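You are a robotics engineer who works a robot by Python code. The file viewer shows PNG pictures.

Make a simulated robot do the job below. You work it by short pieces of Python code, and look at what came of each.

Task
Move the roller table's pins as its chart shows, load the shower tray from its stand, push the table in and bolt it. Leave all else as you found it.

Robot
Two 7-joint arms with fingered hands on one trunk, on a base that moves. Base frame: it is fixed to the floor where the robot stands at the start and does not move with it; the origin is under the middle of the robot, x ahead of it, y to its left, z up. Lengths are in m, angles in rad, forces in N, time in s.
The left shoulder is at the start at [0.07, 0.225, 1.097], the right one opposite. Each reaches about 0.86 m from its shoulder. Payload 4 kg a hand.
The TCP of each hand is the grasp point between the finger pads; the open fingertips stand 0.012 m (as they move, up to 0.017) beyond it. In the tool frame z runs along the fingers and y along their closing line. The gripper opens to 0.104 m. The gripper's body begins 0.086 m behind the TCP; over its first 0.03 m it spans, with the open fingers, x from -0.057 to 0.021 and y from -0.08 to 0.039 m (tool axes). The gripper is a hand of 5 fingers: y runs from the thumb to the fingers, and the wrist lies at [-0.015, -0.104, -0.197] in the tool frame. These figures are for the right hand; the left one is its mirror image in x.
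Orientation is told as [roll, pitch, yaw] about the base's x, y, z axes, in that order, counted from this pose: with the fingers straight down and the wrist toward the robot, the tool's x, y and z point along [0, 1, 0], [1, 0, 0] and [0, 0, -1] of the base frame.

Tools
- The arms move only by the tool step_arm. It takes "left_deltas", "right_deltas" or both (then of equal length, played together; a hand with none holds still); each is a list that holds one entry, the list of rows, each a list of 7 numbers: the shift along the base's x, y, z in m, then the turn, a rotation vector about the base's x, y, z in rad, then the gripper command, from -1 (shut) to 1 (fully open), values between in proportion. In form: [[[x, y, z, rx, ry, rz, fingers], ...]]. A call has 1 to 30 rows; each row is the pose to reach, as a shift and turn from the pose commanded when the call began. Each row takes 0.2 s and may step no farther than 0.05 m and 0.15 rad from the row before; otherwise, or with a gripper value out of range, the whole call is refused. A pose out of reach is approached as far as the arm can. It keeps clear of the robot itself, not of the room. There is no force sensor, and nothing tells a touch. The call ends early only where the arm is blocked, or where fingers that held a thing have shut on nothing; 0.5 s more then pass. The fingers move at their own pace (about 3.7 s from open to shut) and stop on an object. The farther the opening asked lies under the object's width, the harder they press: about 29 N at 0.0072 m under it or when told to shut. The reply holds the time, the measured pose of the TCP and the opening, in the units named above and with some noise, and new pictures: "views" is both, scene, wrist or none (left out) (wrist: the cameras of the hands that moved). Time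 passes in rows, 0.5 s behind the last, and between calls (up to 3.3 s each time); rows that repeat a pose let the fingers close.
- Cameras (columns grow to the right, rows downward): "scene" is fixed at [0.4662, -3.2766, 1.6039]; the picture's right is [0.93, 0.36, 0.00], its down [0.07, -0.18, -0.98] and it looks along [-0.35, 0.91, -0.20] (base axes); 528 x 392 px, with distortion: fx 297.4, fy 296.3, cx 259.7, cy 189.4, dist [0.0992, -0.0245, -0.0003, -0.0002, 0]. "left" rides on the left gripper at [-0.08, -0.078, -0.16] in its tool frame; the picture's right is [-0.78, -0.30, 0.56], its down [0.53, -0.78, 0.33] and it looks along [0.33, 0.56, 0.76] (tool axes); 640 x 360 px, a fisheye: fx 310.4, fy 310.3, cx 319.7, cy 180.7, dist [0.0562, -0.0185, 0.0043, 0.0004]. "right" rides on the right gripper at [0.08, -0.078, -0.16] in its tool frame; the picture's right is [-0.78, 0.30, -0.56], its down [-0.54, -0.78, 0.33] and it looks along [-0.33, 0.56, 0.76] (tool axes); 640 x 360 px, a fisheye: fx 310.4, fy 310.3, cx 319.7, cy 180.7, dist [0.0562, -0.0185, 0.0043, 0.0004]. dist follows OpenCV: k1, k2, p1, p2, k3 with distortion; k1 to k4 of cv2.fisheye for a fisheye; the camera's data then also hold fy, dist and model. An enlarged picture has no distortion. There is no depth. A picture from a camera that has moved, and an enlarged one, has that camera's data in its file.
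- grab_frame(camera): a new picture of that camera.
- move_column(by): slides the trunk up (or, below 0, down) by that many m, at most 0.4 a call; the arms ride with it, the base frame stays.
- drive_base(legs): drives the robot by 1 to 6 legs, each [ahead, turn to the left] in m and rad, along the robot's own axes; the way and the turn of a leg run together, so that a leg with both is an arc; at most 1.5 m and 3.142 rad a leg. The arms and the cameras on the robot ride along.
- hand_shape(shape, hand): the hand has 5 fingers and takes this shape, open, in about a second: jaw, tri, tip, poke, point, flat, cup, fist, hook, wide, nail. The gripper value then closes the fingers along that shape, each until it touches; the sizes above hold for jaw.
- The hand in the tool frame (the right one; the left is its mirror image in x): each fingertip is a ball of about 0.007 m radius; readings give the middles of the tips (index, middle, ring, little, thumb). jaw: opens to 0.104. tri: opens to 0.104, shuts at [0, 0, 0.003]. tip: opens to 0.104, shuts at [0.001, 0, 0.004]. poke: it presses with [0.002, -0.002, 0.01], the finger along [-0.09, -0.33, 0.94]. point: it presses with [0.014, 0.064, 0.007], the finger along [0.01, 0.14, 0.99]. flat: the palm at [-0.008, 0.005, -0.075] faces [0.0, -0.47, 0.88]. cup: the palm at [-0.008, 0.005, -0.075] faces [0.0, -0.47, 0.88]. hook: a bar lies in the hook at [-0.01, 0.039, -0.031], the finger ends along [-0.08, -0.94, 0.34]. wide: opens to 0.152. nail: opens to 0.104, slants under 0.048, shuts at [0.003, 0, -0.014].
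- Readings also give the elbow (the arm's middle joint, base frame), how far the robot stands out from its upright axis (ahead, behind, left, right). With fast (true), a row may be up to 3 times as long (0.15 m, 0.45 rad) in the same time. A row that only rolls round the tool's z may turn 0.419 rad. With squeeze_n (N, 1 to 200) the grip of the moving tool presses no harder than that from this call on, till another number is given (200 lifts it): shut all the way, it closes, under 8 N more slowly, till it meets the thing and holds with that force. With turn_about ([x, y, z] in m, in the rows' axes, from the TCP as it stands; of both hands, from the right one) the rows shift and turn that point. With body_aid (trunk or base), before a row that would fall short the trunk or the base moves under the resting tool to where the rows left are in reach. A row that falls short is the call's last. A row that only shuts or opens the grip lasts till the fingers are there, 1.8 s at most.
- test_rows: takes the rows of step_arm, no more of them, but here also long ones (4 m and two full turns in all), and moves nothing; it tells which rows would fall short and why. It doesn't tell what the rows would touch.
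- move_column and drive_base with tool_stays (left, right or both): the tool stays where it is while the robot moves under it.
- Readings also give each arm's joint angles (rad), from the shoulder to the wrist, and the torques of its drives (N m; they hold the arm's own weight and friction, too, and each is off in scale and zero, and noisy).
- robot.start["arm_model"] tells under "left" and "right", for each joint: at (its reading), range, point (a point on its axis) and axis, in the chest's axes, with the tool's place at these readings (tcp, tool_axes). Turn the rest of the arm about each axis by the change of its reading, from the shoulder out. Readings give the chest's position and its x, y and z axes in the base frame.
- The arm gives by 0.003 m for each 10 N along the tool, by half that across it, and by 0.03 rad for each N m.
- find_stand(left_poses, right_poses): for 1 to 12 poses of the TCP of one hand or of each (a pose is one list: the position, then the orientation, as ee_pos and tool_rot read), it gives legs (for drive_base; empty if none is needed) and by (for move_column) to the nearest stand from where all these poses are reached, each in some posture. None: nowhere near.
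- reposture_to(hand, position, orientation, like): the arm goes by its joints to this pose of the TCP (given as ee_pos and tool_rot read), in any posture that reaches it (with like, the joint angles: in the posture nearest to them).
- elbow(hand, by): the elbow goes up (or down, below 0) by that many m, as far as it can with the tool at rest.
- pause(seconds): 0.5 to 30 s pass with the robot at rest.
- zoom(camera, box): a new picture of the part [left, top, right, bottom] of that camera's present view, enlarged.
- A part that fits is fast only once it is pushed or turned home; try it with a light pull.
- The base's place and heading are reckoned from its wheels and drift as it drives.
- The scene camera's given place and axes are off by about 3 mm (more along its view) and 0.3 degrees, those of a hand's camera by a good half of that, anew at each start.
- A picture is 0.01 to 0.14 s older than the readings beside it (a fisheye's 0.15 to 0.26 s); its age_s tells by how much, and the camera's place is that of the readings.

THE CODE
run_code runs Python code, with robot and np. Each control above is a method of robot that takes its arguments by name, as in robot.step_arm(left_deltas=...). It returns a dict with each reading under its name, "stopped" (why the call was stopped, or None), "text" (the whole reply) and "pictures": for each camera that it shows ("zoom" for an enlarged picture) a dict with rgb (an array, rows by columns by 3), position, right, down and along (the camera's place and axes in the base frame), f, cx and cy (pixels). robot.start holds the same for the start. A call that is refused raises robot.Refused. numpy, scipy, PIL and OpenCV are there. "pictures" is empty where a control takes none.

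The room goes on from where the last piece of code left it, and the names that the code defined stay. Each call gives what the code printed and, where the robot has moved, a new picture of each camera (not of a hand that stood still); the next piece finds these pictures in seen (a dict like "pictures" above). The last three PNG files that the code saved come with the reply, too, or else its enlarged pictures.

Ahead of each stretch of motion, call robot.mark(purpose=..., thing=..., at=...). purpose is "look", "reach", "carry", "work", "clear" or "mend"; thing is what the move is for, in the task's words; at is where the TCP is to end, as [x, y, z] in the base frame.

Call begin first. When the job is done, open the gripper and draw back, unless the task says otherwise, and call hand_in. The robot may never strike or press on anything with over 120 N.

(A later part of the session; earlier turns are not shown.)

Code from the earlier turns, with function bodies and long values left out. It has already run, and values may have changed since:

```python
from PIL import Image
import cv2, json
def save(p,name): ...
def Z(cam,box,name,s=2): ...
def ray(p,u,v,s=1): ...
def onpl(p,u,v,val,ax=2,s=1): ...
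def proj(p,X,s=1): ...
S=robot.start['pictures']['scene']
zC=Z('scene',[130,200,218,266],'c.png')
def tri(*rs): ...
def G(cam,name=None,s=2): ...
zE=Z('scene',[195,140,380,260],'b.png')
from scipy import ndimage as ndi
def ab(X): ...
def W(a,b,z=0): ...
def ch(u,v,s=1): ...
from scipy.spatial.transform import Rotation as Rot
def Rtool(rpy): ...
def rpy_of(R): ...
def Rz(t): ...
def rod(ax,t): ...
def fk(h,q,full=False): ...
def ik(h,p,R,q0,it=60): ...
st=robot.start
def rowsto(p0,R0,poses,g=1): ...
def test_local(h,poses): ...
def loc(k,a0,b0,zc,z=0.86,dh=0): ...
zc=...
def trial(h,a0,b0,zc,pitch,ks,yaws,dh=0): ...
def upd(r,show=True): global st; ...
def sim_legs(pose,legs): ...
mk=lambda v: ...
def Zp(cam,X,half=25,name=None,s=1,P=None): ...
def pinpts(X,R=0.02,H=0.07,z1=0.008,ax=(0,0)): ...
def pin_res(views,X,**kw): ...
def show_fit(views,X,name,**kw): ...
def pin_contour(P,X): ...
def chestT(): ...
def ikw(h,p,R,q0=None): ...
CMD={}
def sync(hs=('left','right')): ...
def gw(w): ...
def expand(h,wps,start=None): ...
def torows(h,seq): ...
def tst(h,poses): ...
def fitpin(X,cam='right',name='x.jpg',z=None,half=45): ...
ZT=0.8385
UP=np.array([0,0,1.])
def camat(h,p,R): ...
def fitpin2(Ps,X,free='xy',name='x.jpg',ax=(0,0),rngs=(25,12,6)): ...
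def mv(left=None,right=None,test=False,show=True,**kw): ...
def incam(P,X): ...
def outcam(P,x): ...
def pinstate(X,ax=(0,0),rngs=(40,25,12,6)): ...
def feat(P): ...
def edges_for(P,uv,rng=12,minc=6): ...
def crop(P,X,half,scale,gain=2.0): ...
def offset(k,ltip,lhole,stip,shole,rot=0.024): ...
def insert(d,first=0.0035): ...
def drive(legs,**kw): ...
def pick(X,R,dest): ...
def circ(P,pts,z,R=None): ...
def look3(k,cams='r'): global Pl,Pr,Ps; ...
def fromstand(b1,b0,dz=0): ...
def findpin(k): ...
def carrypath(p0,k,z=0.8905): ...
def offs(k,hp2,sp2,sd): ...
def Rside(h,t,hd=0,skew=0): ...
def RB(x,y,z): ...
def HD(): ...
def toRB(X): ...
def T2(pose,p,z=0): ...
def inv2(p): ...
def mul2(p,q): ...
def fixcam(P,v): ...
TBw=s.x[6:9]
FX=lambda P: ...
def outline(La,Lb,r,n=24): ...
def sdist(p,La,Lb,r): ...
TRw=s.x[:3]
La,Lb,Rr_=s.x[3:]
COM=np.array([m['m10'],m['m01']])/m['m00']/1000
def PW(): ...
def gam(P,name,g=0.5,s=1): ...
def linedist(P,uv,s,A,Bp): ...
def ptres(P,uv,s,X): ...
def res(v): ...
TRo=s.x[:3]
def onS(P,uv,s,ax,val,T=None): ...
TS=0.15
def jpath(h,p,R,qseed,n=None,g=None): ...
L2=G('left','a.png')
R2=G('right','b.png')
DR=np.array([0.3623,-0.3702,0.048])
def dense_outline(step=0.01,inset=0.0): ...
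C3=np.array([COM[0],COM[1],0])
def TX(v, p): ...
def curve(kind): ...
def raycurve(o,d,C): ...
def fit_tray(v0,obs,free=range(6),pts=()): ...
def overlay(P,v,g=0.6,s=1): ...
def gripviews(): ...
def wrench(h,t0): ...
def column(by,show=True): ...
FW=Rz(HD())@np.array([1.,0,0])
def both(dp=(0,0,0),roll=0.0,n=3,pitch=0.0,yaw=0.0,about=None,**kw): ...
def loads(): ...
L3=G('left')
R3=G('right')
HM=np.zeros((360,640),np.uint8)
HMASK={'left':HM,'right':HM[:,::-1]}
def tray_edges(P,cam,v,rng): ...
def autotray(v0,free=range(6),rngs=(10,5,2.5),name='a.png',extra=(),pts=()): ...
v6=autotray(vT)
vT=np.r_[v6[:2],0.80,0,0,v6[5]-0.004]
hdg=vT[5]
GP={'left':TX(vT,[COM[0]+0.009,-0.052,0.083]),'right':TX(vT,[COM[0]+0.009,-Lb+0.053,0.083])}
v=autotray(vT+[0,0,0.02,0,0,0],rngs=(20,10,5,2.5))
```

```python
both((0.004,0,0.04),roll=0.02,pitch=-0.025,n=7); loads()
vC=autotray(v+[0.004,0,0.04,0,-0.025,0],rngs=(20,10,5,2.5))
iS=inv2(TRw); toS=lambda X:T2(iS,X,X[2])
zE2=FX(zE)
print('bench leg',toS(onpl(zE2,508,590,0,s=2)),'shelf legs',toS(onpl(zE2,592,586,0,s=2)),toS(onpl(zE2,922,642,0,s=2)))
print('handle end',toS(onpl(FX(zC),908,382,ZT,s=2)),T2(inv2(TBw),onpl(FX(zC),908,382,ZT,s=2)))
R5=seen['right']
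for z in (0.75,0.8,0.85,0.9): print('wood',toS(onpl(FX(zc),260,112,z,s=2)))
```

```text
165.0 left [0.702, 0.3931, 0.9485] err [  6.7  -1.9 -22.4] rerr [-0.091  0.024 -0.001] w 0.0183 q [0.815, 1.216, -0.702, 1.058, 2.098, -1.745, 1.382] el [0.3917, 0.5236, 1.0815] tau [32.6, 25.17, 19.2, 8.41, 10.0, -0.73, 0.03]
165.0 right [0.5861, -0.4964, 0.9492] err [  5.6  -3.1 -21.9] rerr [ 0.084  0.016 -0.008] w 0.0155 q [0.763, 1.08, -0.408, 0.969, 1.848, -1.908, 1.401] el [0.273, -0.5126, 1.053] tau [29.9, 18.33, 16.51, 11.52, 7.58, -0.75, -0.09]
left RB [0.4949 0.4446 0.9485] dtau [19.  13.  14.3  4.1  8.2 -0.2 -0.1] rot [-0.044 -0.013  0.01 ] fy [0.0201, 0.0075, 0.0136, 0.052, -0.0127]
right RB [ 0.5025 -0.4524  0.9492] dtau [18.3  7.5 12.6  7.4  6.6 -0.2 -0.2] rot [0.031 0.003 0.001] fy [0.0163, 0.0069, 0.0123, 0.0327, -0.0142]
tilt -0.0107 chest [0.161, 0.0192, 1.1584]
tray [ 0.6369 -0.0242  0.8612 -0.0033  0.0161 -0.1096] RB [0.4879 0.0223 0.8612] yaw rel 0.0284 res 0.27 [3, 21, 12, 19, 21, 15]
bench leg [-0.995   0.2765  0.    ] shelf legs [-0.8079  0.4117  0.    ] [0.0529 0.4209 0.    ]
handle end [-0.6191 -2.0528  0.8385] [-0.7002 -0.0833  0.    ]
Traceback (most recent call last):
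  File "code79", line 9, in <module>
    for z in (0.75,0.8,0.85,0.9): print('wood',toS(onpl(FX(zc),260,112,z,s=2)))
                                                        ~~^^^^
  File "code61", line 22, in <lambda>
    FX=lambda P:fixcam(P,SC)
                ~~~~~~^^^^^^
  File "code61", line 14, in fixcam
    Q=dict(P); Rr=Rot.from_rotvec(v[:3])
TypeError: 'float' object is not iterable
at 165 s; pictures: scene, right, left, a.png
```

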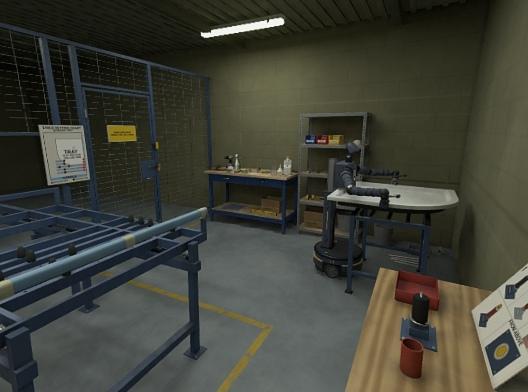

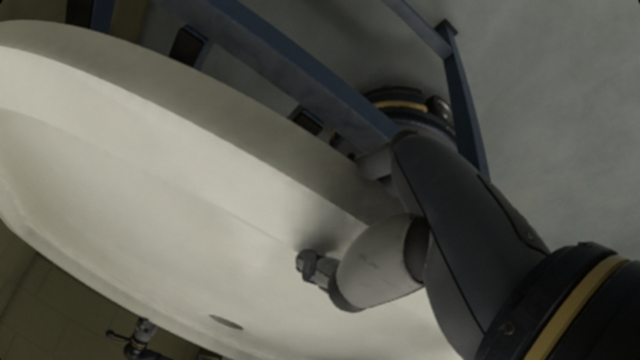

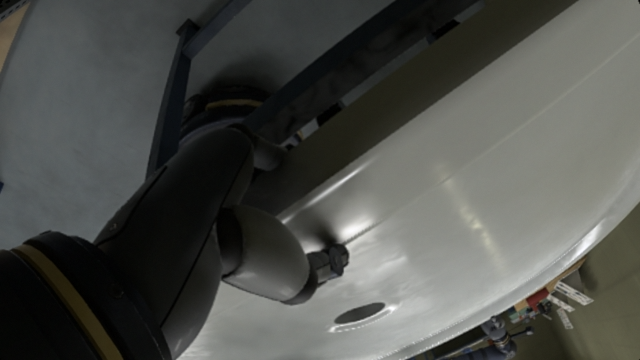

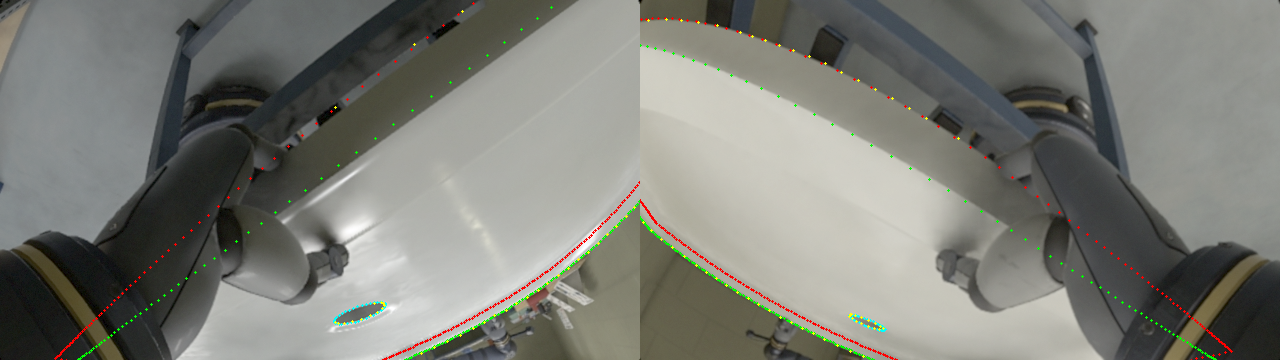

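```python
for z in (0.75,0.8,0.85,0.9): print('wood',toS(onpl(FX(S),380,268,z)))
def boxd(P,b):
    dx=np.maximum(b[0]-P[:,0],P[:,0]-b[1]); dy=np.maximum(b[2]-P[:,1],P[:,1]-b[3])
    return np.hypot(np.maximum(dx,0),np.maximum(dy,0))+np.minimum(np.maximum(dx,dy),0)
HI={'wall':(1.17,2,-4,2),'shelf':(-0.83,0.07,0.41,1),'bench':(-2.5,-0.93,0.22,1),'table':(-2.45,-0.615,-3.5,-2.05),'wood':(0.56,1.2,-3.5,-1.85)}
LO={'barR':(0.2,0.84,-0.935,-0.893),'barL':(0.2,0.84,-0.08,-0.04),'wood':HI['wood'],'shelf':HI['shelf'],'wall':HI['wall'],'bench':HI['bench']}
def footprint(tray):
    arms=np.array([[x,s*y] for s in (1,-1) for x,y in ((0.0,0.3),(0.1,0.5),(0.17,0.58),(0.33,0.63),(0.45,0.68),(0.5,0.69),(0.55,0.67),(0.6,0.62),(0.52,0.45))])
    return np.vstack([arms,tray]) if tray is not None else arms
FP1=footprint(dense_outline(0.06)-COM+[0.485,0.022])
def trace(p,legs):
    out=[np.array(p)]
    for d,t in legs:
        n=int(max(abs(d)/0.04,abs(t)/0.05,1))+1; p0=out[-1]
        out+=[sim_legs(p0,[[d*i/n,t*i/n]]) for i in range(1,n+1)]
    return np.array(out)
def clear(p,legs,FP,hi=None,lo=None):
    T=trace(p,legs); c,s=np.cos(T[:,2])[:,None],np.sin(T[:,2])[:,None]
    P=np.stack([(T[:,:1]+c*FP[:,0]-s*FP[:,1]).ravel(),(T[:,1:2]+s*FP[:,0]+c*FP[:,1]).ravel()],1)
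    o={k:boxd(P,b).min() for k,b in (hi or HI).items()}; o.update({'b_'+k:boxd(T[:,:2],b).min()-0.27 for k,b in (lo or LO).items()}); return o
ps=np.array([0.007,-0.4985,-0.005]); goal=np.array([0.385,-1.36,np.pi/2])
from scipy.optimize import minimize
def mk(v): return [[v[0],v[1]],[v[2],0],[v[3],v[4]],[v[5],0],[v[6],goal[2]-ps[2]-v[1]-v[4]]]
def cost(v):
    L=mk(v); e=sim_legs(ps,L)-goal; c=np.array(list(clear(ps,L,FP1).values()))
    return 300*(e[:2]@e[:2])+100*np.sum(np.maximum(0.13-c,0)**2)+0.1*sum(np.hypot(d,0.5*t) for d,t in L)
s=minimize(cost,[-0.25,0.6,-0.3,-0.4,2.0,-0.9,0.1],method='Powell',options=dict(maxfev=6000,xtol=1e-3,ftol=1e-5)); legs1=mk(s.x)
print(np.round(legs1,3).tolist(),sim_legs(ps,legs1),{k:round(v,3) for k,v in clear(ps,legs1,FP1).items()})
for i in range(5): print(sim_legs(ps,legs1[:i+1]))
```

```text
wood [ 0.5681 -1.8655  0.75  ]
wood [ 0.5773 -1.9756  0.8   ]
wood [ 0.5865 -2.0857  0.85  ]
wood [ 0.5956 -2.1958  0.9   ]
[[-0.2, 0.702], [-0.419, 0.0], [-0.507, 2.186], [-0.895, 0.0], [0.142, -1.311]] [ 0.3758 -1.3605  1.5708] {'wall': np.float64(0.104), 'shelf': np.float64(0.091), 'bench': np.float64(0.115), 'table': np.float64(0.15), 'wood': np.float64(0.184), 'b_barR': np.float64(0.156), 'b_barL': np.float64(0.191), 'b_wood': np.float64(0.129), 'b_shelf': np.float64(0.638), 'b_wall': np.float64(0.444), 'b_bench': np.float64(0.815)}
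[-0.1769 -0.5648  0.6965]
[-0.4983 -0.8335  0.6965]
[-0.409  -1.2355  2.8823]
[ 0.4563 -1.4651  2.8823]
[ 0.3758 -1.3605  1.5708]
at 165 s; pictures: none, as the robot has not moved
```

```python
def carry(legs,fit=True,**kw):
    global vC,ps
    b0=np.array(st['robot x, y, heading'])
    r=robot.drive_base(legs=[[float(a),float(b)] for a,b in legs],**kw); upd(r,False)
    print('stopped',r['stopped'],r['time'],{k:v for k,v in r.items() if k not in robot.start and 'allow a turn' not in k})
    b1=np.array(st['robot x, y, heading']); D=mul2(b1,inv2(b0))
    for h in CMD: CMD[h]=(T2(D,CMD[h][0],CMD[h][0][2]),Rz(D[2])@CMD[h][1],CMD[h][2])
    vC=np.r_[T2(D,vC[:2],vC[2]),vC[3],vC[4],b1[2]+((vC[5]-b0[2]+np.pi)%(2*np.pi)-np.pi)]
    print('planned',sim_legs(ps,legs),'odom',mul2(ps,mul2(inv2(b0),b1)))
    ps=sim_legs(ps,legs) if not r['stopped'] else mul2(ps,mul2(inv2(b0),b1))
    loads()
    if fit: vC=autotray(vC,rngs=(20,10,5,2.5))
    return r
_te=tray_edges
def tray_edges(P,cam,v,rng):
    out=_te(P,cam,v,rng)
    if len(out[0][3])<10:
        Q=dict(P); a=cv2.GaussianBlur(np.asarray(P['rgb']).astype(np.float32),(0,0),1.0); Q['rgb']=np.clip(((a[...,0]+3)/(a[...,2]+3)-0.9)*400,0,255)[...,None]
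        E=_te(Q,cam,v,rng)[0][3]
        if len(E)>len(out[0][3]): out[0]=(P,1,'s',E)
    return out
vC=autotray(vC-[0,0,0,0,0.01,0.02],rngs=(10,5,2.5))
carry(legs1[:1]);
```

```text
tray [ 0.6358 -0.0247  0.8612 -0.0038  0.016  -0.1174] RB [0.4869 0.0217 0.8612] yaw rel 0.0206 res 0.24 [1, 21, 12, 21, 20, 15]
stopped stopped in leg 1: the robot was blocked; the commanded pose is now the measured one 168.5 {'stopped in leg 1': 'the robot was blocked; the commanded pose is now the measured one'}
planned [-0.1769 -0.5648  0.6965] odom [-0.1089 -0.5213  0.403 ]
left RB [0.4066 0.4569 0.9322] dtau [ 3.4 30.8  5.2  2.3  8.1  1.5 -1.4] rot [-0.023 -0.141 -0.022] fy [0.0381, 0.0302, 0.0353, 0.0471, -0.001]
right RB [ 0.4084 -0.4829  1.0028] dtau [ 2.5 20.7 16.2 -2.3  7.6  5.8 -1.7] rot [ 0.086 -0.158 -0.036] fy [0.0218, 0.0134, 0.0152, 0.029, -0.0055]
tilt 0.0135 chest [0.0208, 0.0044, 1.1581]
tray [ 0.5138  0.1429  0.868  -0.0633  0.0389  0.1339] RB [ 0.4982 -0.0037  0.868 ] yaw rel -0.1361 res 0.16 [16, 2, 6, 13, 0, 0]
at 168 s; pictures: scene, right, left, a.png
```

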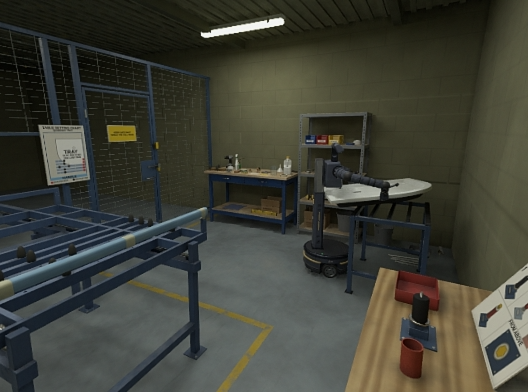

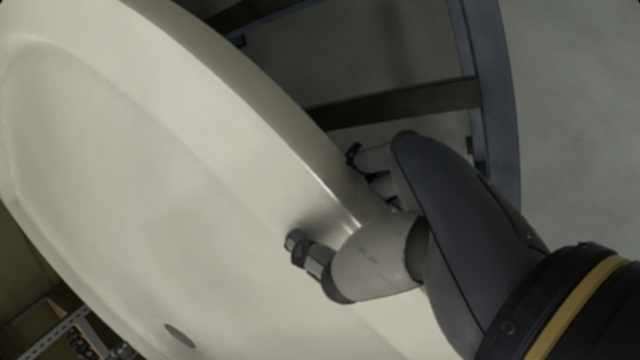

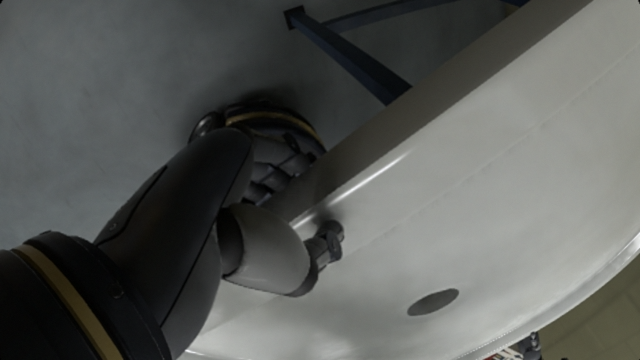

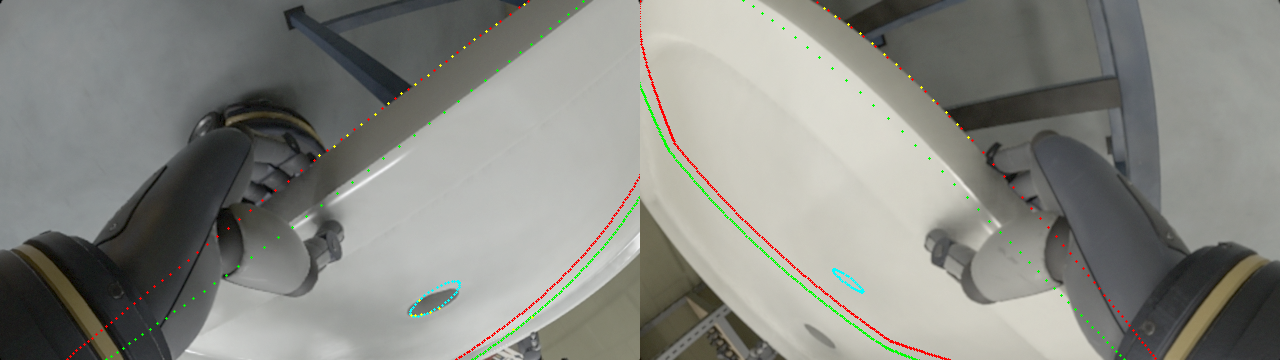

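```python
print(st['text'])
Z('scene',[300,140,450,250],'b.png')
L3=G('left'); R3=G('right'); Image.fromarray(cv2.resize((255*(np.vstack([L3['rgb'],R3['rgb']])/255.)**0.6).astype(np.uint8),None,fx=2,fy=2,interpolation=cv2.INTER_CUBIC)).save('a.png')
print(L3['position'],R3['position'],seen['left']['position'])
```

```text
time: 168.5
left_ee_pos: [0.3027, 0.5624, 0.9322]
left_tool_rot: [-0.839, 1.38, 0.99]
left_gripper_width: 0.0282
left_shape: jaw
left_fingertips: [[-0.0049, 0.0381, 0.0029], [0.0123, 0.0302, 0.0078], [0.0292, 0.0353, -0.0006], [0.0431, 0.0471, -0.0143], [-0.0006, -0.001, -0.0024]]
left_joint angles: [0.604, 1.494, -0.867, 1.271, 2.389, -1.489, 1.101]
left_joint torques: [16.98, 42.96, 10.17, 6.58, 9.82, 0.97, -1.22]
left_elbow: [-0.0137, 0.5707, 1.1319]
right_ee_pos: [0.5551, -0.3429, 1.0028]
right_tool_rot: [1.206, 1.403, -0.143]
right_gripper_width: 0.0177
right_shape: jaw
right_fingertips: [[0.0064, 0.0218, 0.0018], [-0.0116, 0.0134, 0.0059], [-0.028, 0.0152, -0.0005], [-0.0441, 0.029, -0.0114], [0.0016, -0.0055, -0.0008]]
right_joint angles: [0.401, 1.538, -0.508, 1.248, 2.433, -1.609, 1.208]
right_joint torques: [14.08, 31.49, 20.11, 1.9, 8.55, 5.27, -1.57]
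right_elbow: [0.2702, -0.4943, 1.1451]
trunk travel left (down, up): [-0.652, 0.288]
robot x, y, heading: [0.0327, 0.0136, 0.27]
stands out: [0.437, 0.27, 0.704, 0.731]
chest position: [0.0208, 0.0044, 1.1581]
chest axes: [[0.9642, 0.2649, 0.0135], [-0.265, 0.9643, 0.0036], [-0.0121, -0.0071, 0.9999]]
stopped in leg 1: the robot was blocked; the commanded pose is now the measured one
[0.3315 0.7241 1.0403] [ 0.6563 -0.4805  1.1001] [0.3315 0.7241 1.0403]
at 168 s; pictures: b.png, a.png
```

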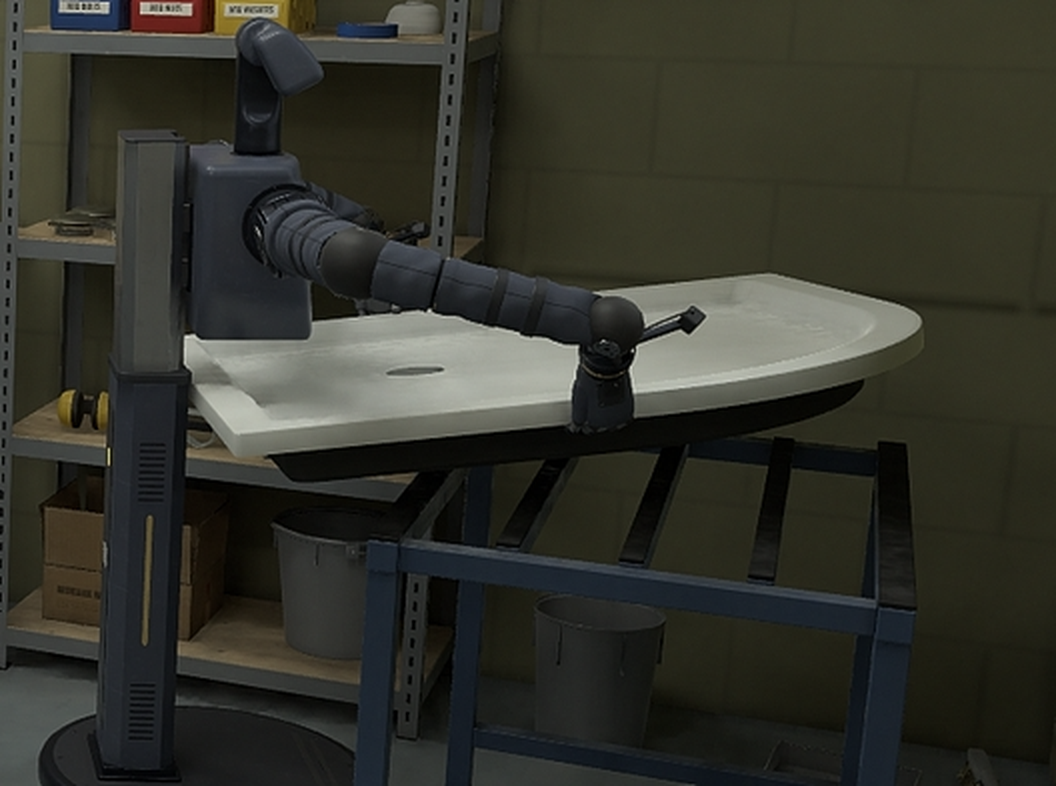

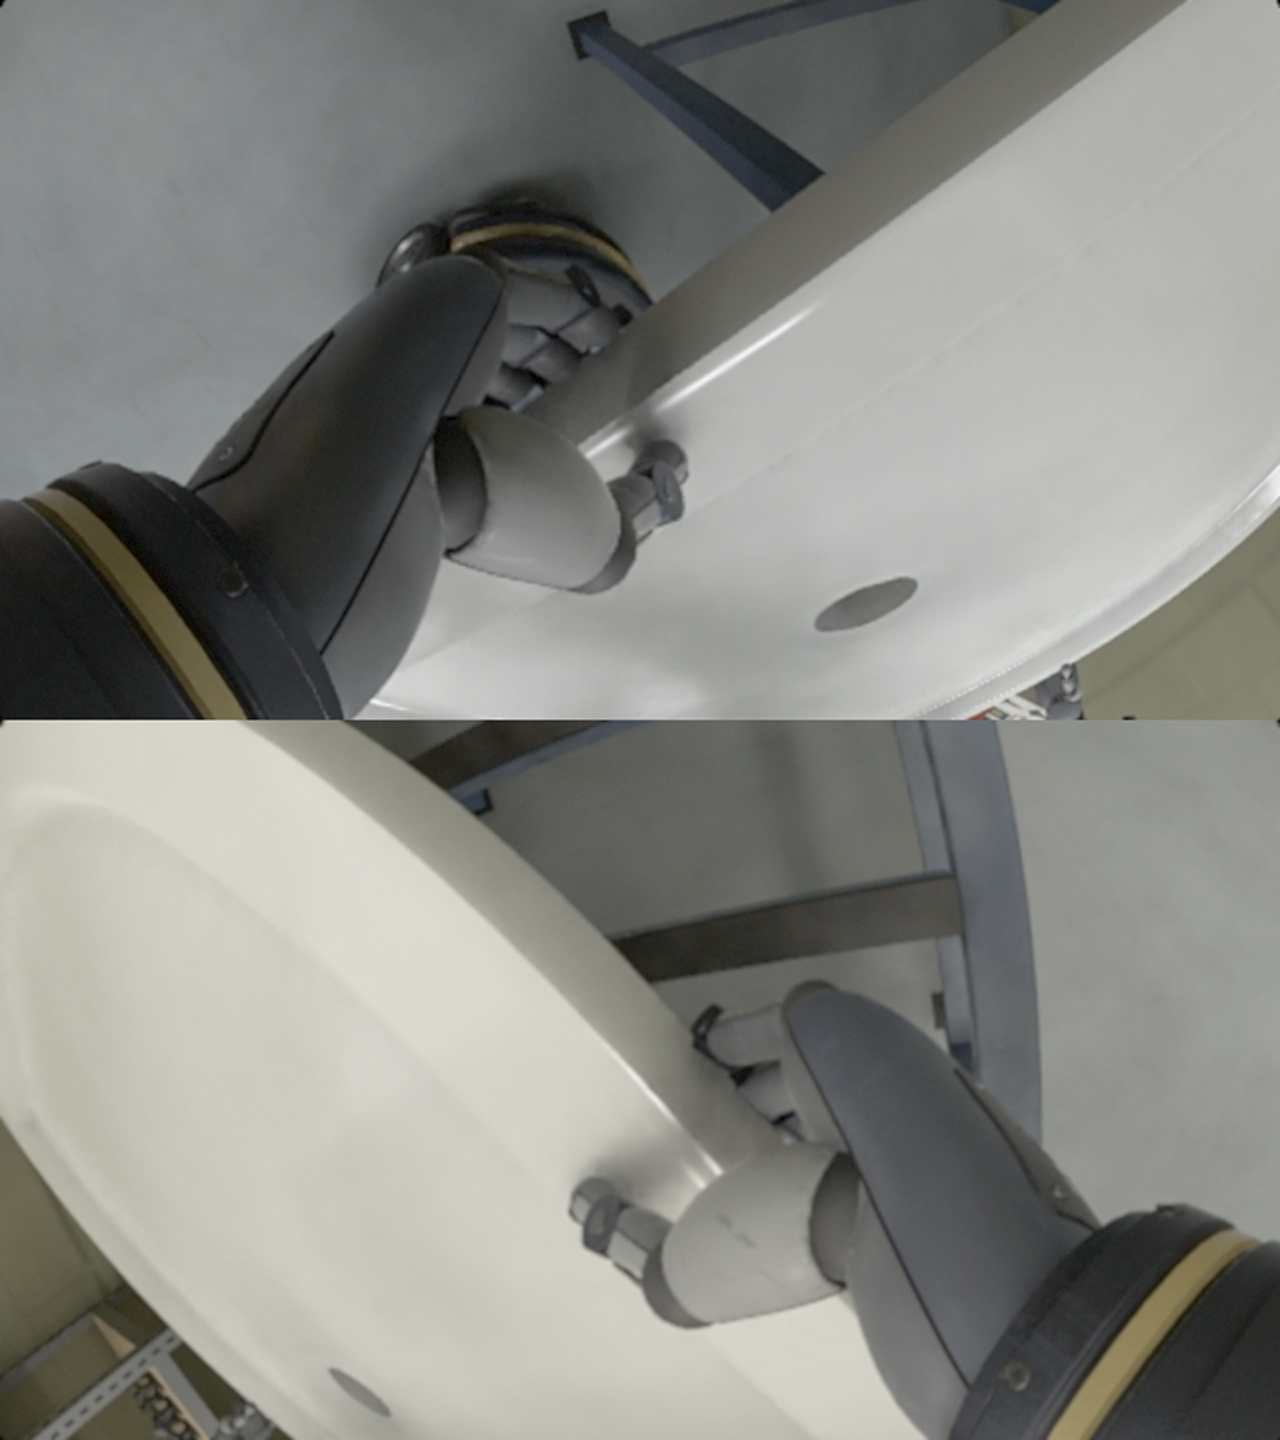

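```python
data=[('right',[1.276,0.962,-0.843,1.948,-2.059,1.646,-2.365],[12.1,3.6,5.55,0.1,-0.37,-0.25,0.15]),('right',[1.243,0.583,-0.984,1.388,0.569,-1.117,0.74],[17.28,2.05,5.67,2.04,-0.37,0.94,0.14]),('right',[0.757,1.3,-0.325,1.96,1.19,-1.517,0.546],[8,10.6,5.7,0.26,-0.21,0.96,0.18]),('right',[0.789,1.087,-0.428,0.696,1.724,-1.967,1.126],[9.1,13.3,3.4,2.85,0.8,0,0.17]),('right',[0.808,0.981,-0.499,0.771,1.735,-1.85,1.232],[11.7,11.72,3.69,2.76,1.05,-0.09,0.16]),('right',[0.428,1.929,-1.014,2.327,0.6,-0.492,1.244],[2.54,13.02,4.73,0.13,-0.19,0.6,0.09]),
('left',[1.316,0.576,-0.71,1.888,0.911,-1.97,0.846],[16.1,1.4,4.4,1.8,-0.66,0.42,0]),('left',[0.307,0.71,-0.23,1.4,2.152,-1.084,-1.475],[11.9,12.3,4.5,5.3,1.25,0.14,0]),('left',[0.95,1.138,-0.815,0.652,1.95,-1.895,1.08],[11.4,14.5,3.6,2.6,0.8,-0.1,0]),('left',[0.862,1.082,-0.785,0.833,1.976,-1.735,1.237],[13.39,13.88,4.95,3.34,1.52,-0.24,0.06])]
def greg(h,q):
    x,Rc,P,Ax=fk(h,np.array(q),True); cols=[]
    for pt,n in ((P[3],3),(P[5],5),(x+Rc@np.array([0,-0.04,-0.11]),7)):
        c=np.cross(Ax,pt-P)[:,2]*9.81; c[n:]=0; cols.append(c)
    return np.array(cols).T
gm=np.linalg.lstsq(np.vstack([greg(h,q) for h,q,t in data]),np.concatenate([t for h,q,t in data]),rcond=None)[0]; print(gm)
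def force(h,q=None,tau=None):
    q=np.array(st[h+'_joint angles'] if q is None else q); tau=np.array(st[h+'_joint torques'] if tau is None else tau)
    x,Rc,P,Ax=fk(h,q,True); x=x+Rc@np.array([0,0.02,-0.05]); J=np.vstack([np.cross(Ax,x-P).T,Ax.T]); w=np.array([1.5,1.5,1,1,0.7,0.4,0.3])
    A=np.vstack([J.T/w[:,None],np.c_[np.zeros((3,3)),np.eye(3)/1.0]]); b=np.r_[(tau-greg(h,q)@gm)/w,0,0,0]
    f_=np.linalg.lstsq(A,b,rcond=None)[0]; return -f_.round(1),(A@f_-b).round(1)[:7]
for h in ('left','right'): print(h,force(h))
print(force('left',[0.815,1.216,-0.702,1.058,2.098,-1.745,1.382],[32.6,25.17,19.2,8.41,10.0,-0.73,0.03]),force('right',[0.763,1.08,-0.408,0.969,1.848,-1.908,1.401],[29.9,18.33,16.51,11.52,7.58,-0.75,-0.09]))
obs=[(L3,2,'s',[(650,303),(820,175),(1060,0)]),(R3,2,'s',[(350,0),(487,93),(612,218),(690,300)]),(L3,2,'t',[(1278,505),(1072,662),(960,718)]),(R3,2,'t',[(0,458),(100,585),(280,718)])]
pts=[(L3,2,(866,604),DR),(R3,2,(360,673),DR)]
vN,fun=fit_tray(np.r_[RB(0.45,0,0.88),-0.07,-0.1,HD()],obs,range(6),pts); print(vN,toRB(vN[:3]),vN[5]-HD(),fun.round(1))
def inTray(v,X): return Rot.from_euler('xyz',v[3:6]).inv().apply(np.array(X)-v[:3])+C3
for h in ('left','right'): print(h,inTray(vN,st[h+'_ee_pos']))
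print('near edge',toRB(TX(vN,[0,-0.5,0.094])))
print('leg foot seen from left cam (S0 frame)',T2(inv2(TRo),onpl(L3,592,36,0,s=2)),'before',T2(inv2(TRo),onpl(L2,446,100,0,s=2)))
```

```text
[3.6666 1.7649 0.045 ]
left (array([ 34.5,  10.3, -38.7,  -0.7,   5.5,  -4.9]), array([ 0.3, -8.7,  6.6, -5.8, -5.5, -4.7,  1.1]))
right (array([-14.2,  -3.9, -29.7,   0.1,   2.3,   1.6]), array([ 5.1, -4.8,  1.1, -2. , -3.3, -2. ,  0.9]))
(array([  9.4,   9. , -53.9,   0.3,   0.6,  -1.6]), array([-0.5, -2.6,  3. , -1.3, -2.1, -1.2, -0. ])) (array([  2.4, -12.7, -46. ,   0.2,  -0. ,   0.7]), array([ 0.6, -0.7,  0.2, -0.6, -0.4, -0.3, -0.2]))
[ 0.5403  0.0164  0.8616 -0.2912 -0.0075  0.3116] [ 0.49   -0.1327  0.8616] 0.041593384804560984 [ 15.5   9.3  -0.1   1.1   1.3   0.1  -0.7   0.7 -13.4 -19.1   0.1  -0.8  -0.6  -0.7   0.5  -2.   59.6  25.2 -11.7]
left [0.4412 0.0713 0.2382]
right [ 0.4045 -0.8486  0.0364]
near edge [-0.01   -0.1496  0.9549]
leg foot seen from left cam (S0 frame) [ 0.2773 -0.1043  0.    ] before [ 0.2218 -0.0781  0.    ]
at 168 s; pictures: none, as the robot has not moved
```

```python
upd(robot.pause(seconds=0.5)); loads()
for h in ('left','right'): print(h,force(h))
Z('scene',[300,140,450,250],'b.png');
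```

```text
stopped stopped (left hand): the arm was blocked; the commanded pose is now the measured one t 169.2 base [0.0365, 0.0112, 0.275] chest [0.0884, 0.0286, 1.1616]
left [0.3683, 0.5901, 0.8909] [0.063, 1.415, 1.829] w 0.0307 q [0.794, 1.358, -0.96, 1.127, 2.224, -1.63, 1.154] el [0.0237, 0.5735, 1.1022] tau [24.78, 23.73, 17.14, 7.26, 10.84, -3.27, -0.56]
right [0.599, -0.3143, 0.9245] [-1.426, 1.406, -2.709] w 0.0159 q [0.571, 1.361, -0.661, 1.11, 2.272, -1.808, 1.321] el [0.304, -0.4766, 1.0982] tau [20.05, 24.48, 16.0, 5.58, 7.15, -4.31, 0.09]
left RB [0.4765 0.467  0.8909] dtau [11.2 11.5 12.2  3.   9.1 -2.7 -0.7] rot [ 0.006  0.01  -0.079] fy [0.0357, 0.0292, 0.0335, 0.0471, -0.002]
right RB [ 0.453  -0.466   0.9245] dtau [ 8.5 13.7 12.   1.4  6.2 -3.8 -0. ] rot [0.125 0.164 0.001] fy [0.0117, 0.0125, 0.0173, 0.0385, -0.0093]
tilt -0.0485 chest [0.0884, 0.0286, 1.1616]
left (array([ 16.8,  16.1, -49.6,   1.1,   1.6,  -1.7]), array([-0.3, -2.3,  2.5, -1. , -2.5, -1.2,  0.3]))
right (array([ 10.6, -11.7, -43.5,  -0.3,  -0.3,   0.5]), array([-0. , -0.2,  0.3,  0.1, -0.4, -0.1, -0.1]))
at 169 s; pictures: scene, right, left, b.png
```

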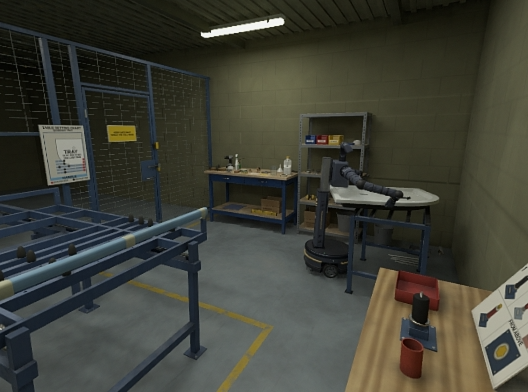

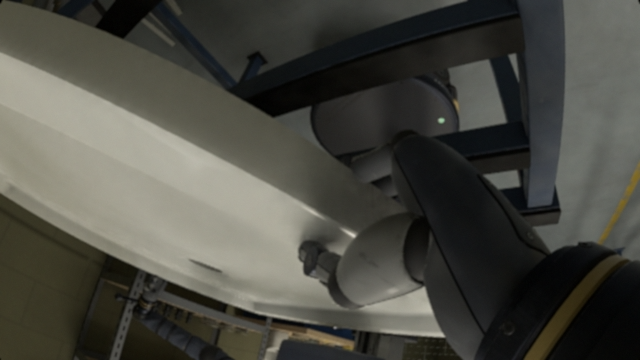

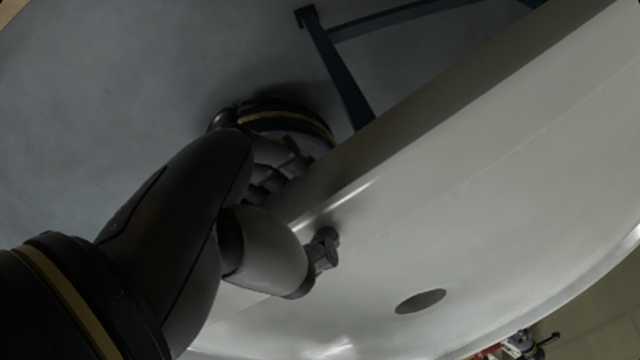

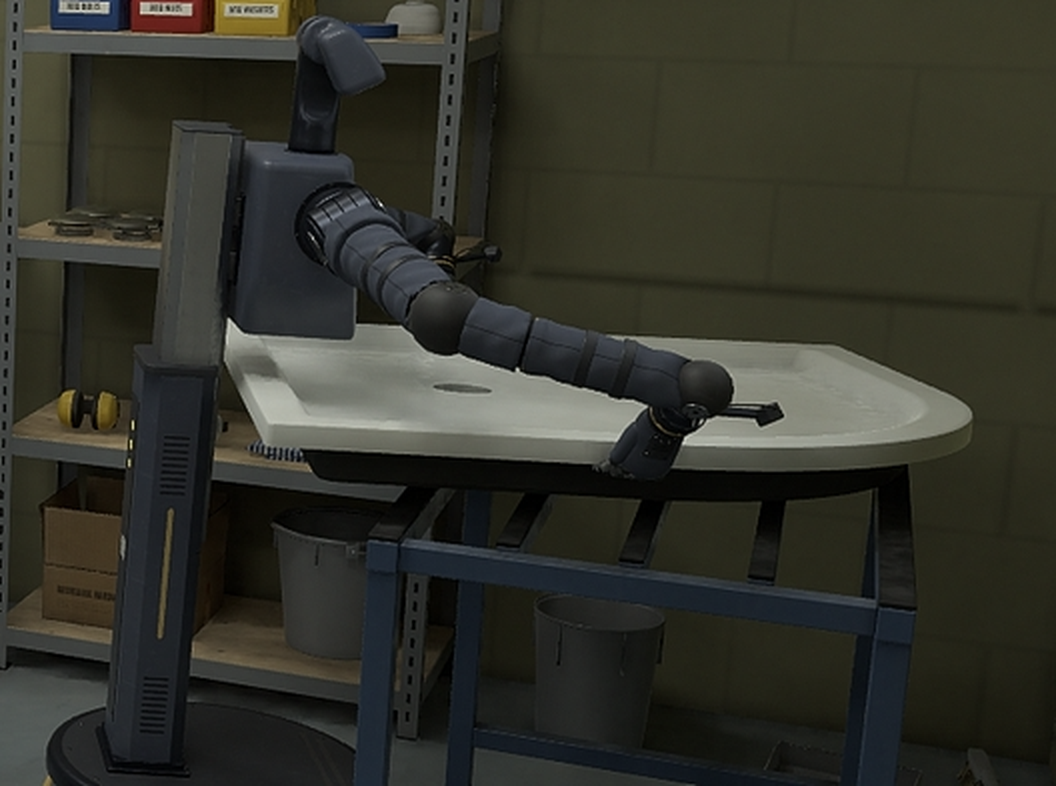

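```python
sync()
robot.mark(purpose='mend',thing='shower tray',at=list(map(float,np.r_[st['left_ee_pos'][:2],0.885])))
try:
    mv(left=[(CMD['left'][0]-0.012*UP,None,None,3)],right=[(CMD['right'][0]-0.04*UP,None,None,3)])
except RuntimeError as ex: print(ex)
loads()
for h in ('left','right'): print(h,force(h))
Z('scene',[300,140,450,250],'b.png');
```

```text
172.3 left [0.3867, 0.5821, 0.8883] err [18.4 -8.   9.4] rerr [-0.019 -0.025  0.025] w 0.0197 q [0.937, 1.105, -0.965, 0.812, 2.086, -1.731, 1.152] el [0.0997, 0.5639, 1.0722] tau [13.76, -7.64, 4.35, 6.2, 2.73, 1.98, 0.25]
172.3 right [0.6185, -0.3013, 0.8884] err [19.5 13.   3.9] rerr [ 0.009 -0.045  0.005] w 0.0144 q [0.81, 1.037, -0.665, 0.738, 1.953, -1.911, 1.258] el [0.3736, -0.4165, 1.045] tau [23.47, 7.66, 10.26, 8.63, 5.64, -0.64, 0.45]
left RB [0.4931 0.4499 0.8883] dtau [  0.2 -19.8  -0.6   1.9   1.    2.5   0.1] rot [-0.019 -0.011 -0.055] fy [0.0155, 0.0074, 0.0149, 0.0423, -0.0128]
right RB [ 0.4753 -0.4633  0.8884] dtau [11.9 -3.1  6.3  4.5  4.6 -0.1  0.3] rot [0.121 0.118 0.007] fy [0.0092, 0.0081, 0.0136, 0.0374, -0.012]
tilt 0.0018 chest [0.0351, 0.0094, 1.1558]
left (array([-19.4,  20.9,  10.3,   0.3,  -0.7,  -0. ]), array([-0.7,  0.7,  0.2,  0.9,  0.2,  0.3, -0.1]))
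right (array([ -7.5, -17.2, -24.2,   0.1,  -0.6,   0.7]), array([ 0.2, -0.2,  0.1, -0.3, -0.2, -0.1, -0.3]))
at 172 s; pictures: scene, right, left, b.png
```

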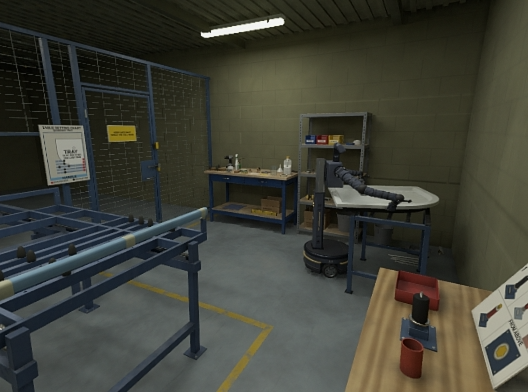

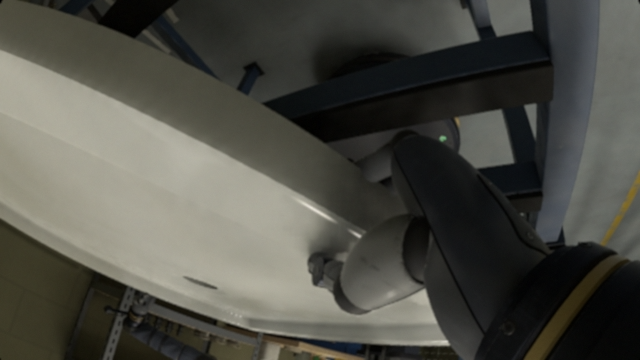

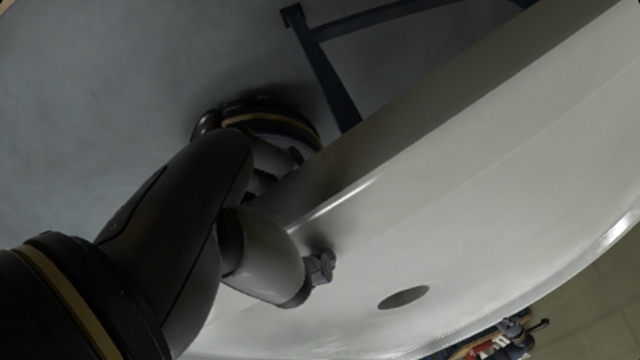

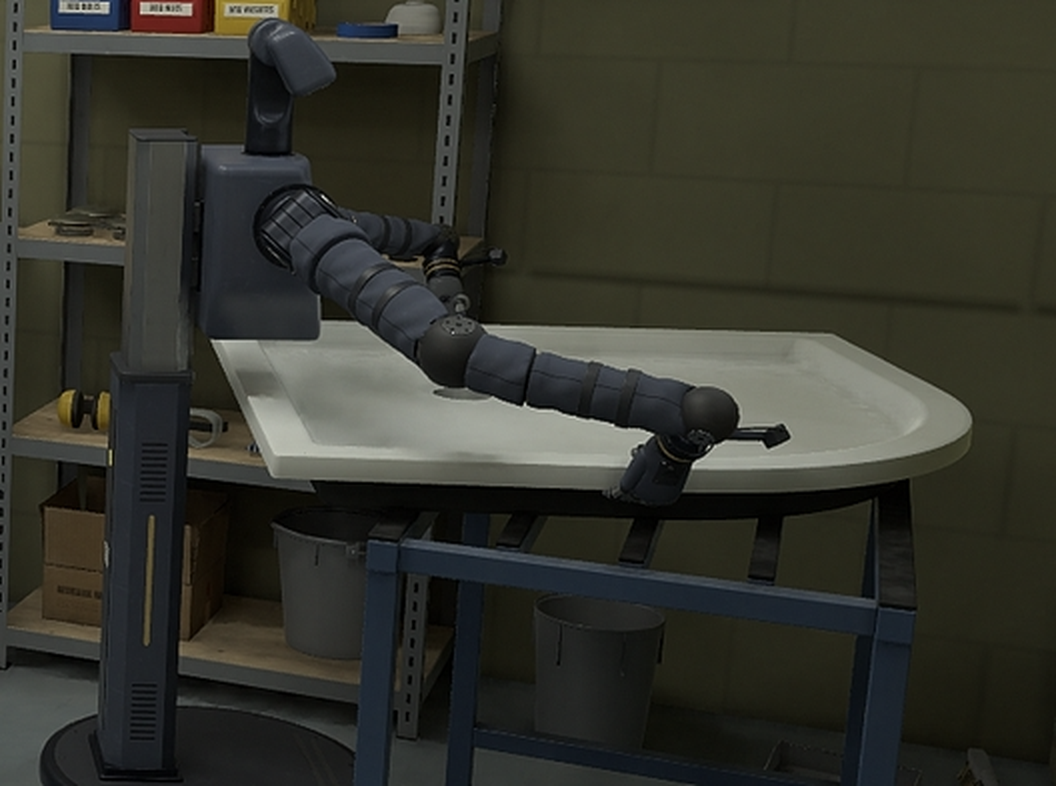

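```python
sync()
mv(left=[(CMD['left'][0]+0.003*UP,None,gw(0.055),3)],right=[(CMD['right'][0]-0.008*UP,None,gw(0.055),3)])
loads()
for h in ('left','right'): print(h,force(h))
L3=G('left'); R3=G('right')
mid=(np.array(st['left_ee_pos'])+st['right_ee_pos'])/2
vG=np.r_[RB(0.475,0.0,0.80),0,0,HD()]
Image.fromarray(np.vstack([overlay(L3,vG,s=2),overlay(R3,vG,s=2)])).save('a.png')
```

```text
174.3 left [0.3973, 0.5959, 0.8808] err [ 10.6  13.8 -10.5] rerr [0.018 0.011 0.056] w 0.0563 q [0.951, 1.089, -0.962, 0.764, 2.061, -1.71, 1.173] el [0.1021, 0.5631, 1.0693] tau [12.35, 12.43, 3.69, 2.34, 0.85, -0.07, 0.01]
174.3 right [0.6332, -0.3029, 0.8883] err [14.7 -1.6  7.9] rerr [-0.028 -0.009 -0.06 ] w 0.0565 q [0.826, 1.038, -0.656, 0.721, 1.937, -1.876, 1.292] el [0.3742, -0.4157, 1.0496] tau [12.43, 12.07, 5.15, 2.93, 1.66, -0.25, 0.3]
left RB [0.506  0.4613 0.8808] dtau [-1.2  0.2 -1.3 -1.9 -0.9  0.5 -0.1] rot [ 0.002 -0.005  0.003] fy [0.0349, 0.0347, 0.0343, 0.0405, -0.0361]
right RB [ 0.4899 -0.4678  0.8883] dtau [ 0.9  1.3  1.2 -1.2  0.7  0.3  0.2] rot [ 0.095  0.114 -0.053] fy [0.0354, 0.035, 0.035, 0.0533, -0.0355]
tilt -0.0006 chest [0.0363, 0.0134, 1.1577]
left (array([ 3.9,  2. , -1.5, -0.1,  0.5, -0.4]), array([ 0.1, -1.1,  0.9, -1. , -0.8, -0.5, -0.1]))
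right (array([ 1.8, -3.6, -3.6, -0.4,  0.1,  0.7]), array([ 0.7, -0.4, -0.1, -0.3, -0.6, -0.2, -0.1]))
at 174 s; pictures: scene, right, left, a.png
```

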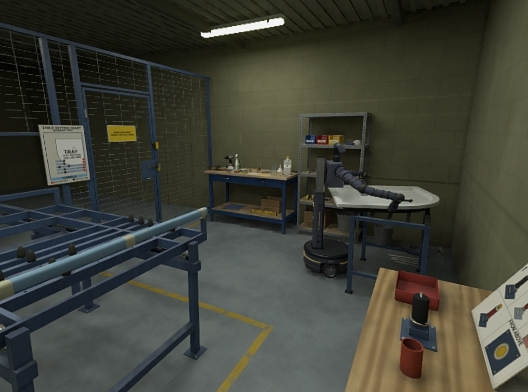

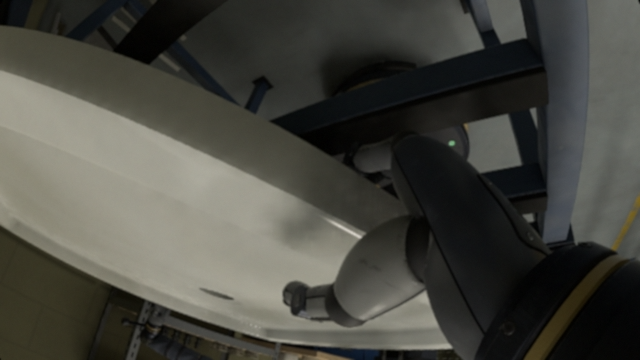

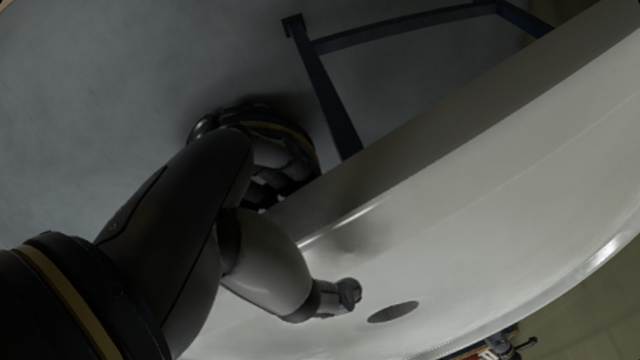

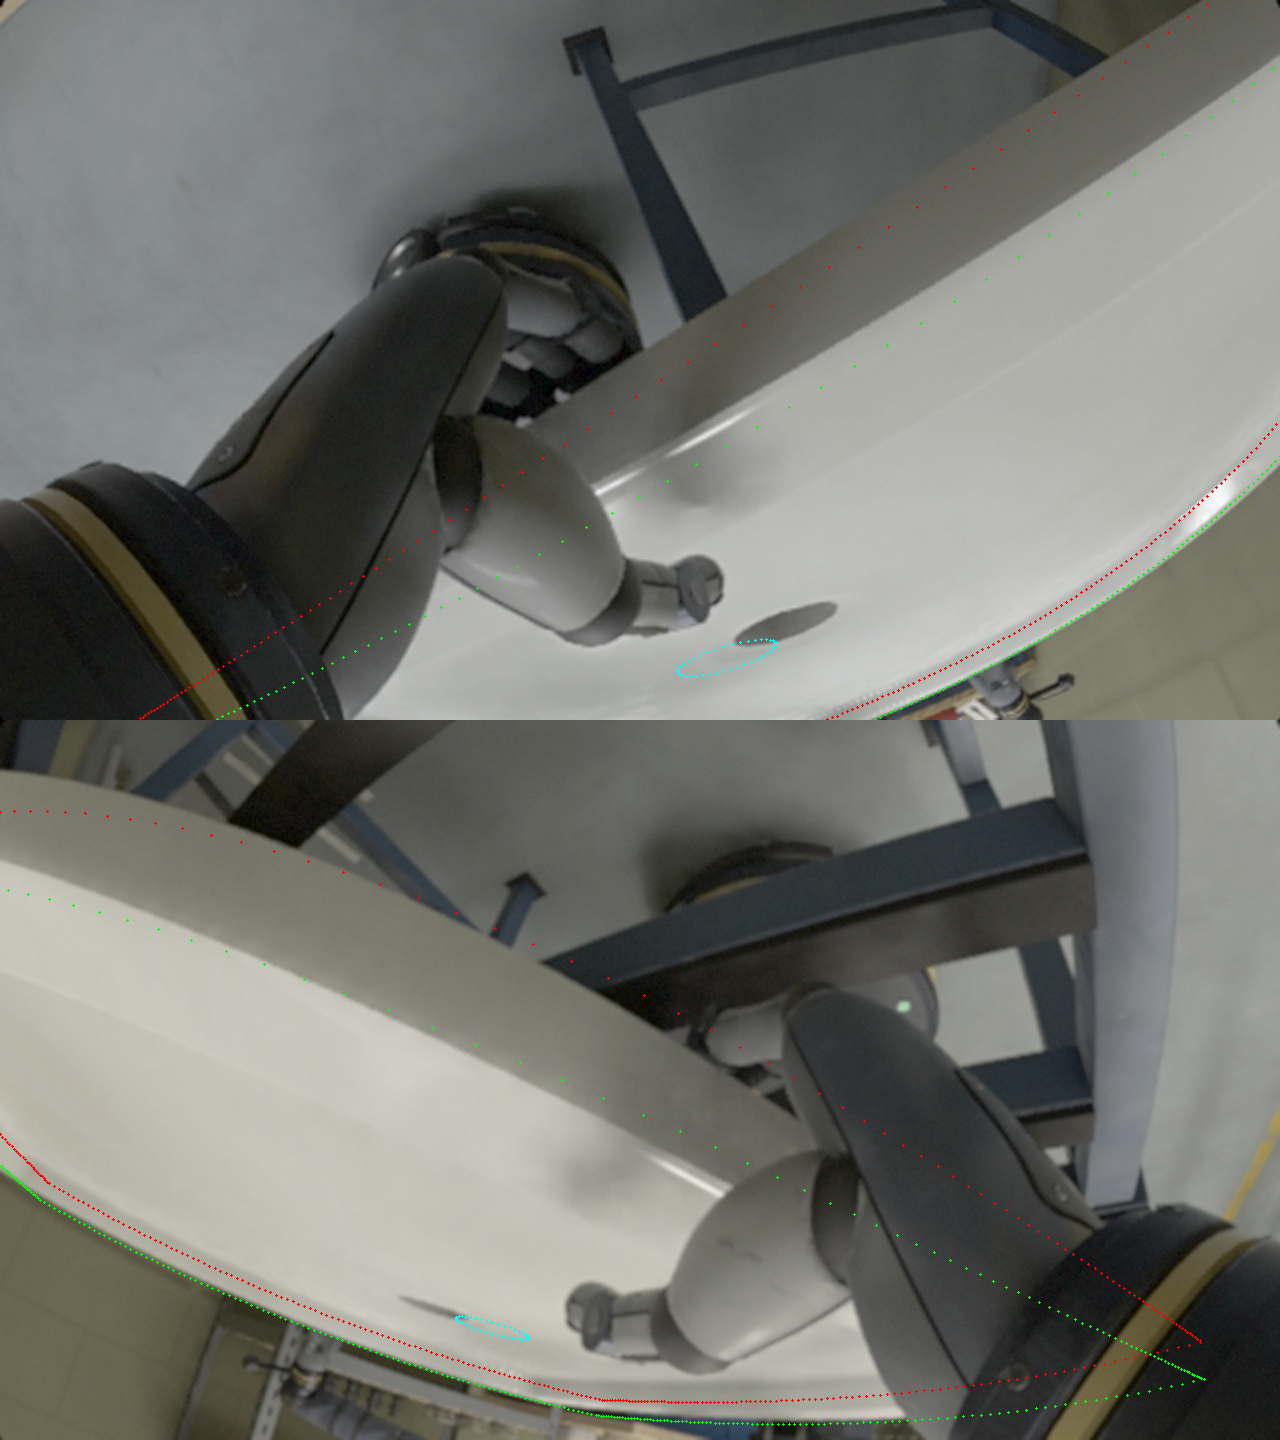

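```python
obs=[(L3,2,'s',[(535,425),(642,350),(727,295),(1080,76),(1208,0)]),(R3,2,'s',[(0,50),(230,101),(540,243),(665,310)])]
pts=[(L3,2,(786,623),DR),(R3,2,(433,587),DR)]
vN,fun=fit_tray(np.r_[RB(0.53,0.0,0.80),0,0,HD()],obs,[0,1,5],pts); print(vN,fun.round(1))
vN=autotray(vN)
for h in ('left','right'): print(h,inTray(vN,st[h+'_ee_pos']))
feet={'NL':(L3,(587,53)),'NR':None}
print('feet before',T2(inv2(TRo),onpl(L2,446,100,0,s=2)),T2(inv2(TRo),onpl(R2,835,98,0,s=2)))
print('foot now',T2(inv2(TRo),onpl(L3,587,53,0,s=2)),T2(inv2(TRo),onpl(R3,525,171,0,s=2)))
print('robot in S (odom)',mul2(inv2(TRo),st['robot x, y, heading']),'tray',T2(inv2(TRo),vN),vN[5]-TRo[2])
zs=FX(Z('scene',[300,140,450,250],'b.png'))
```

```text
[0.5524 0.1722 0.8    0.     0.     0.2185] [-0.1  1.   1.2  0.6 -0.1  0.   0.9  0.6  1.4  0.8  0.1 -0.5 -1.1 -0.6 -0.2]
tray [ 0.5505  0.1685  0.799  -0.0059  0.0046  0.2176] RB [0.5378 0.0084 0.799 ] yaw rel -0.0564 res 0.25 [10, 18, 17, 17, 36, 15]
left [ 0.4418 -0.0259  0.0842]
right [ 0.4781 -0.9544  0.0864]
feet before [ 0.2218 -0.0781  0.    ] [ 0.2193 -0.9243  0.    ]
foot now [ 0.2268 -0.0872  0.    ] [ 0.2288 -0.0867  0.    ]
robot in S (odom) [-0.1108 -0.5209  0.4101] tray [ 0.3791 -0.2988  0.    ] 0.35369253614517593
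at 174 s; pictures: a.png, b.png
```

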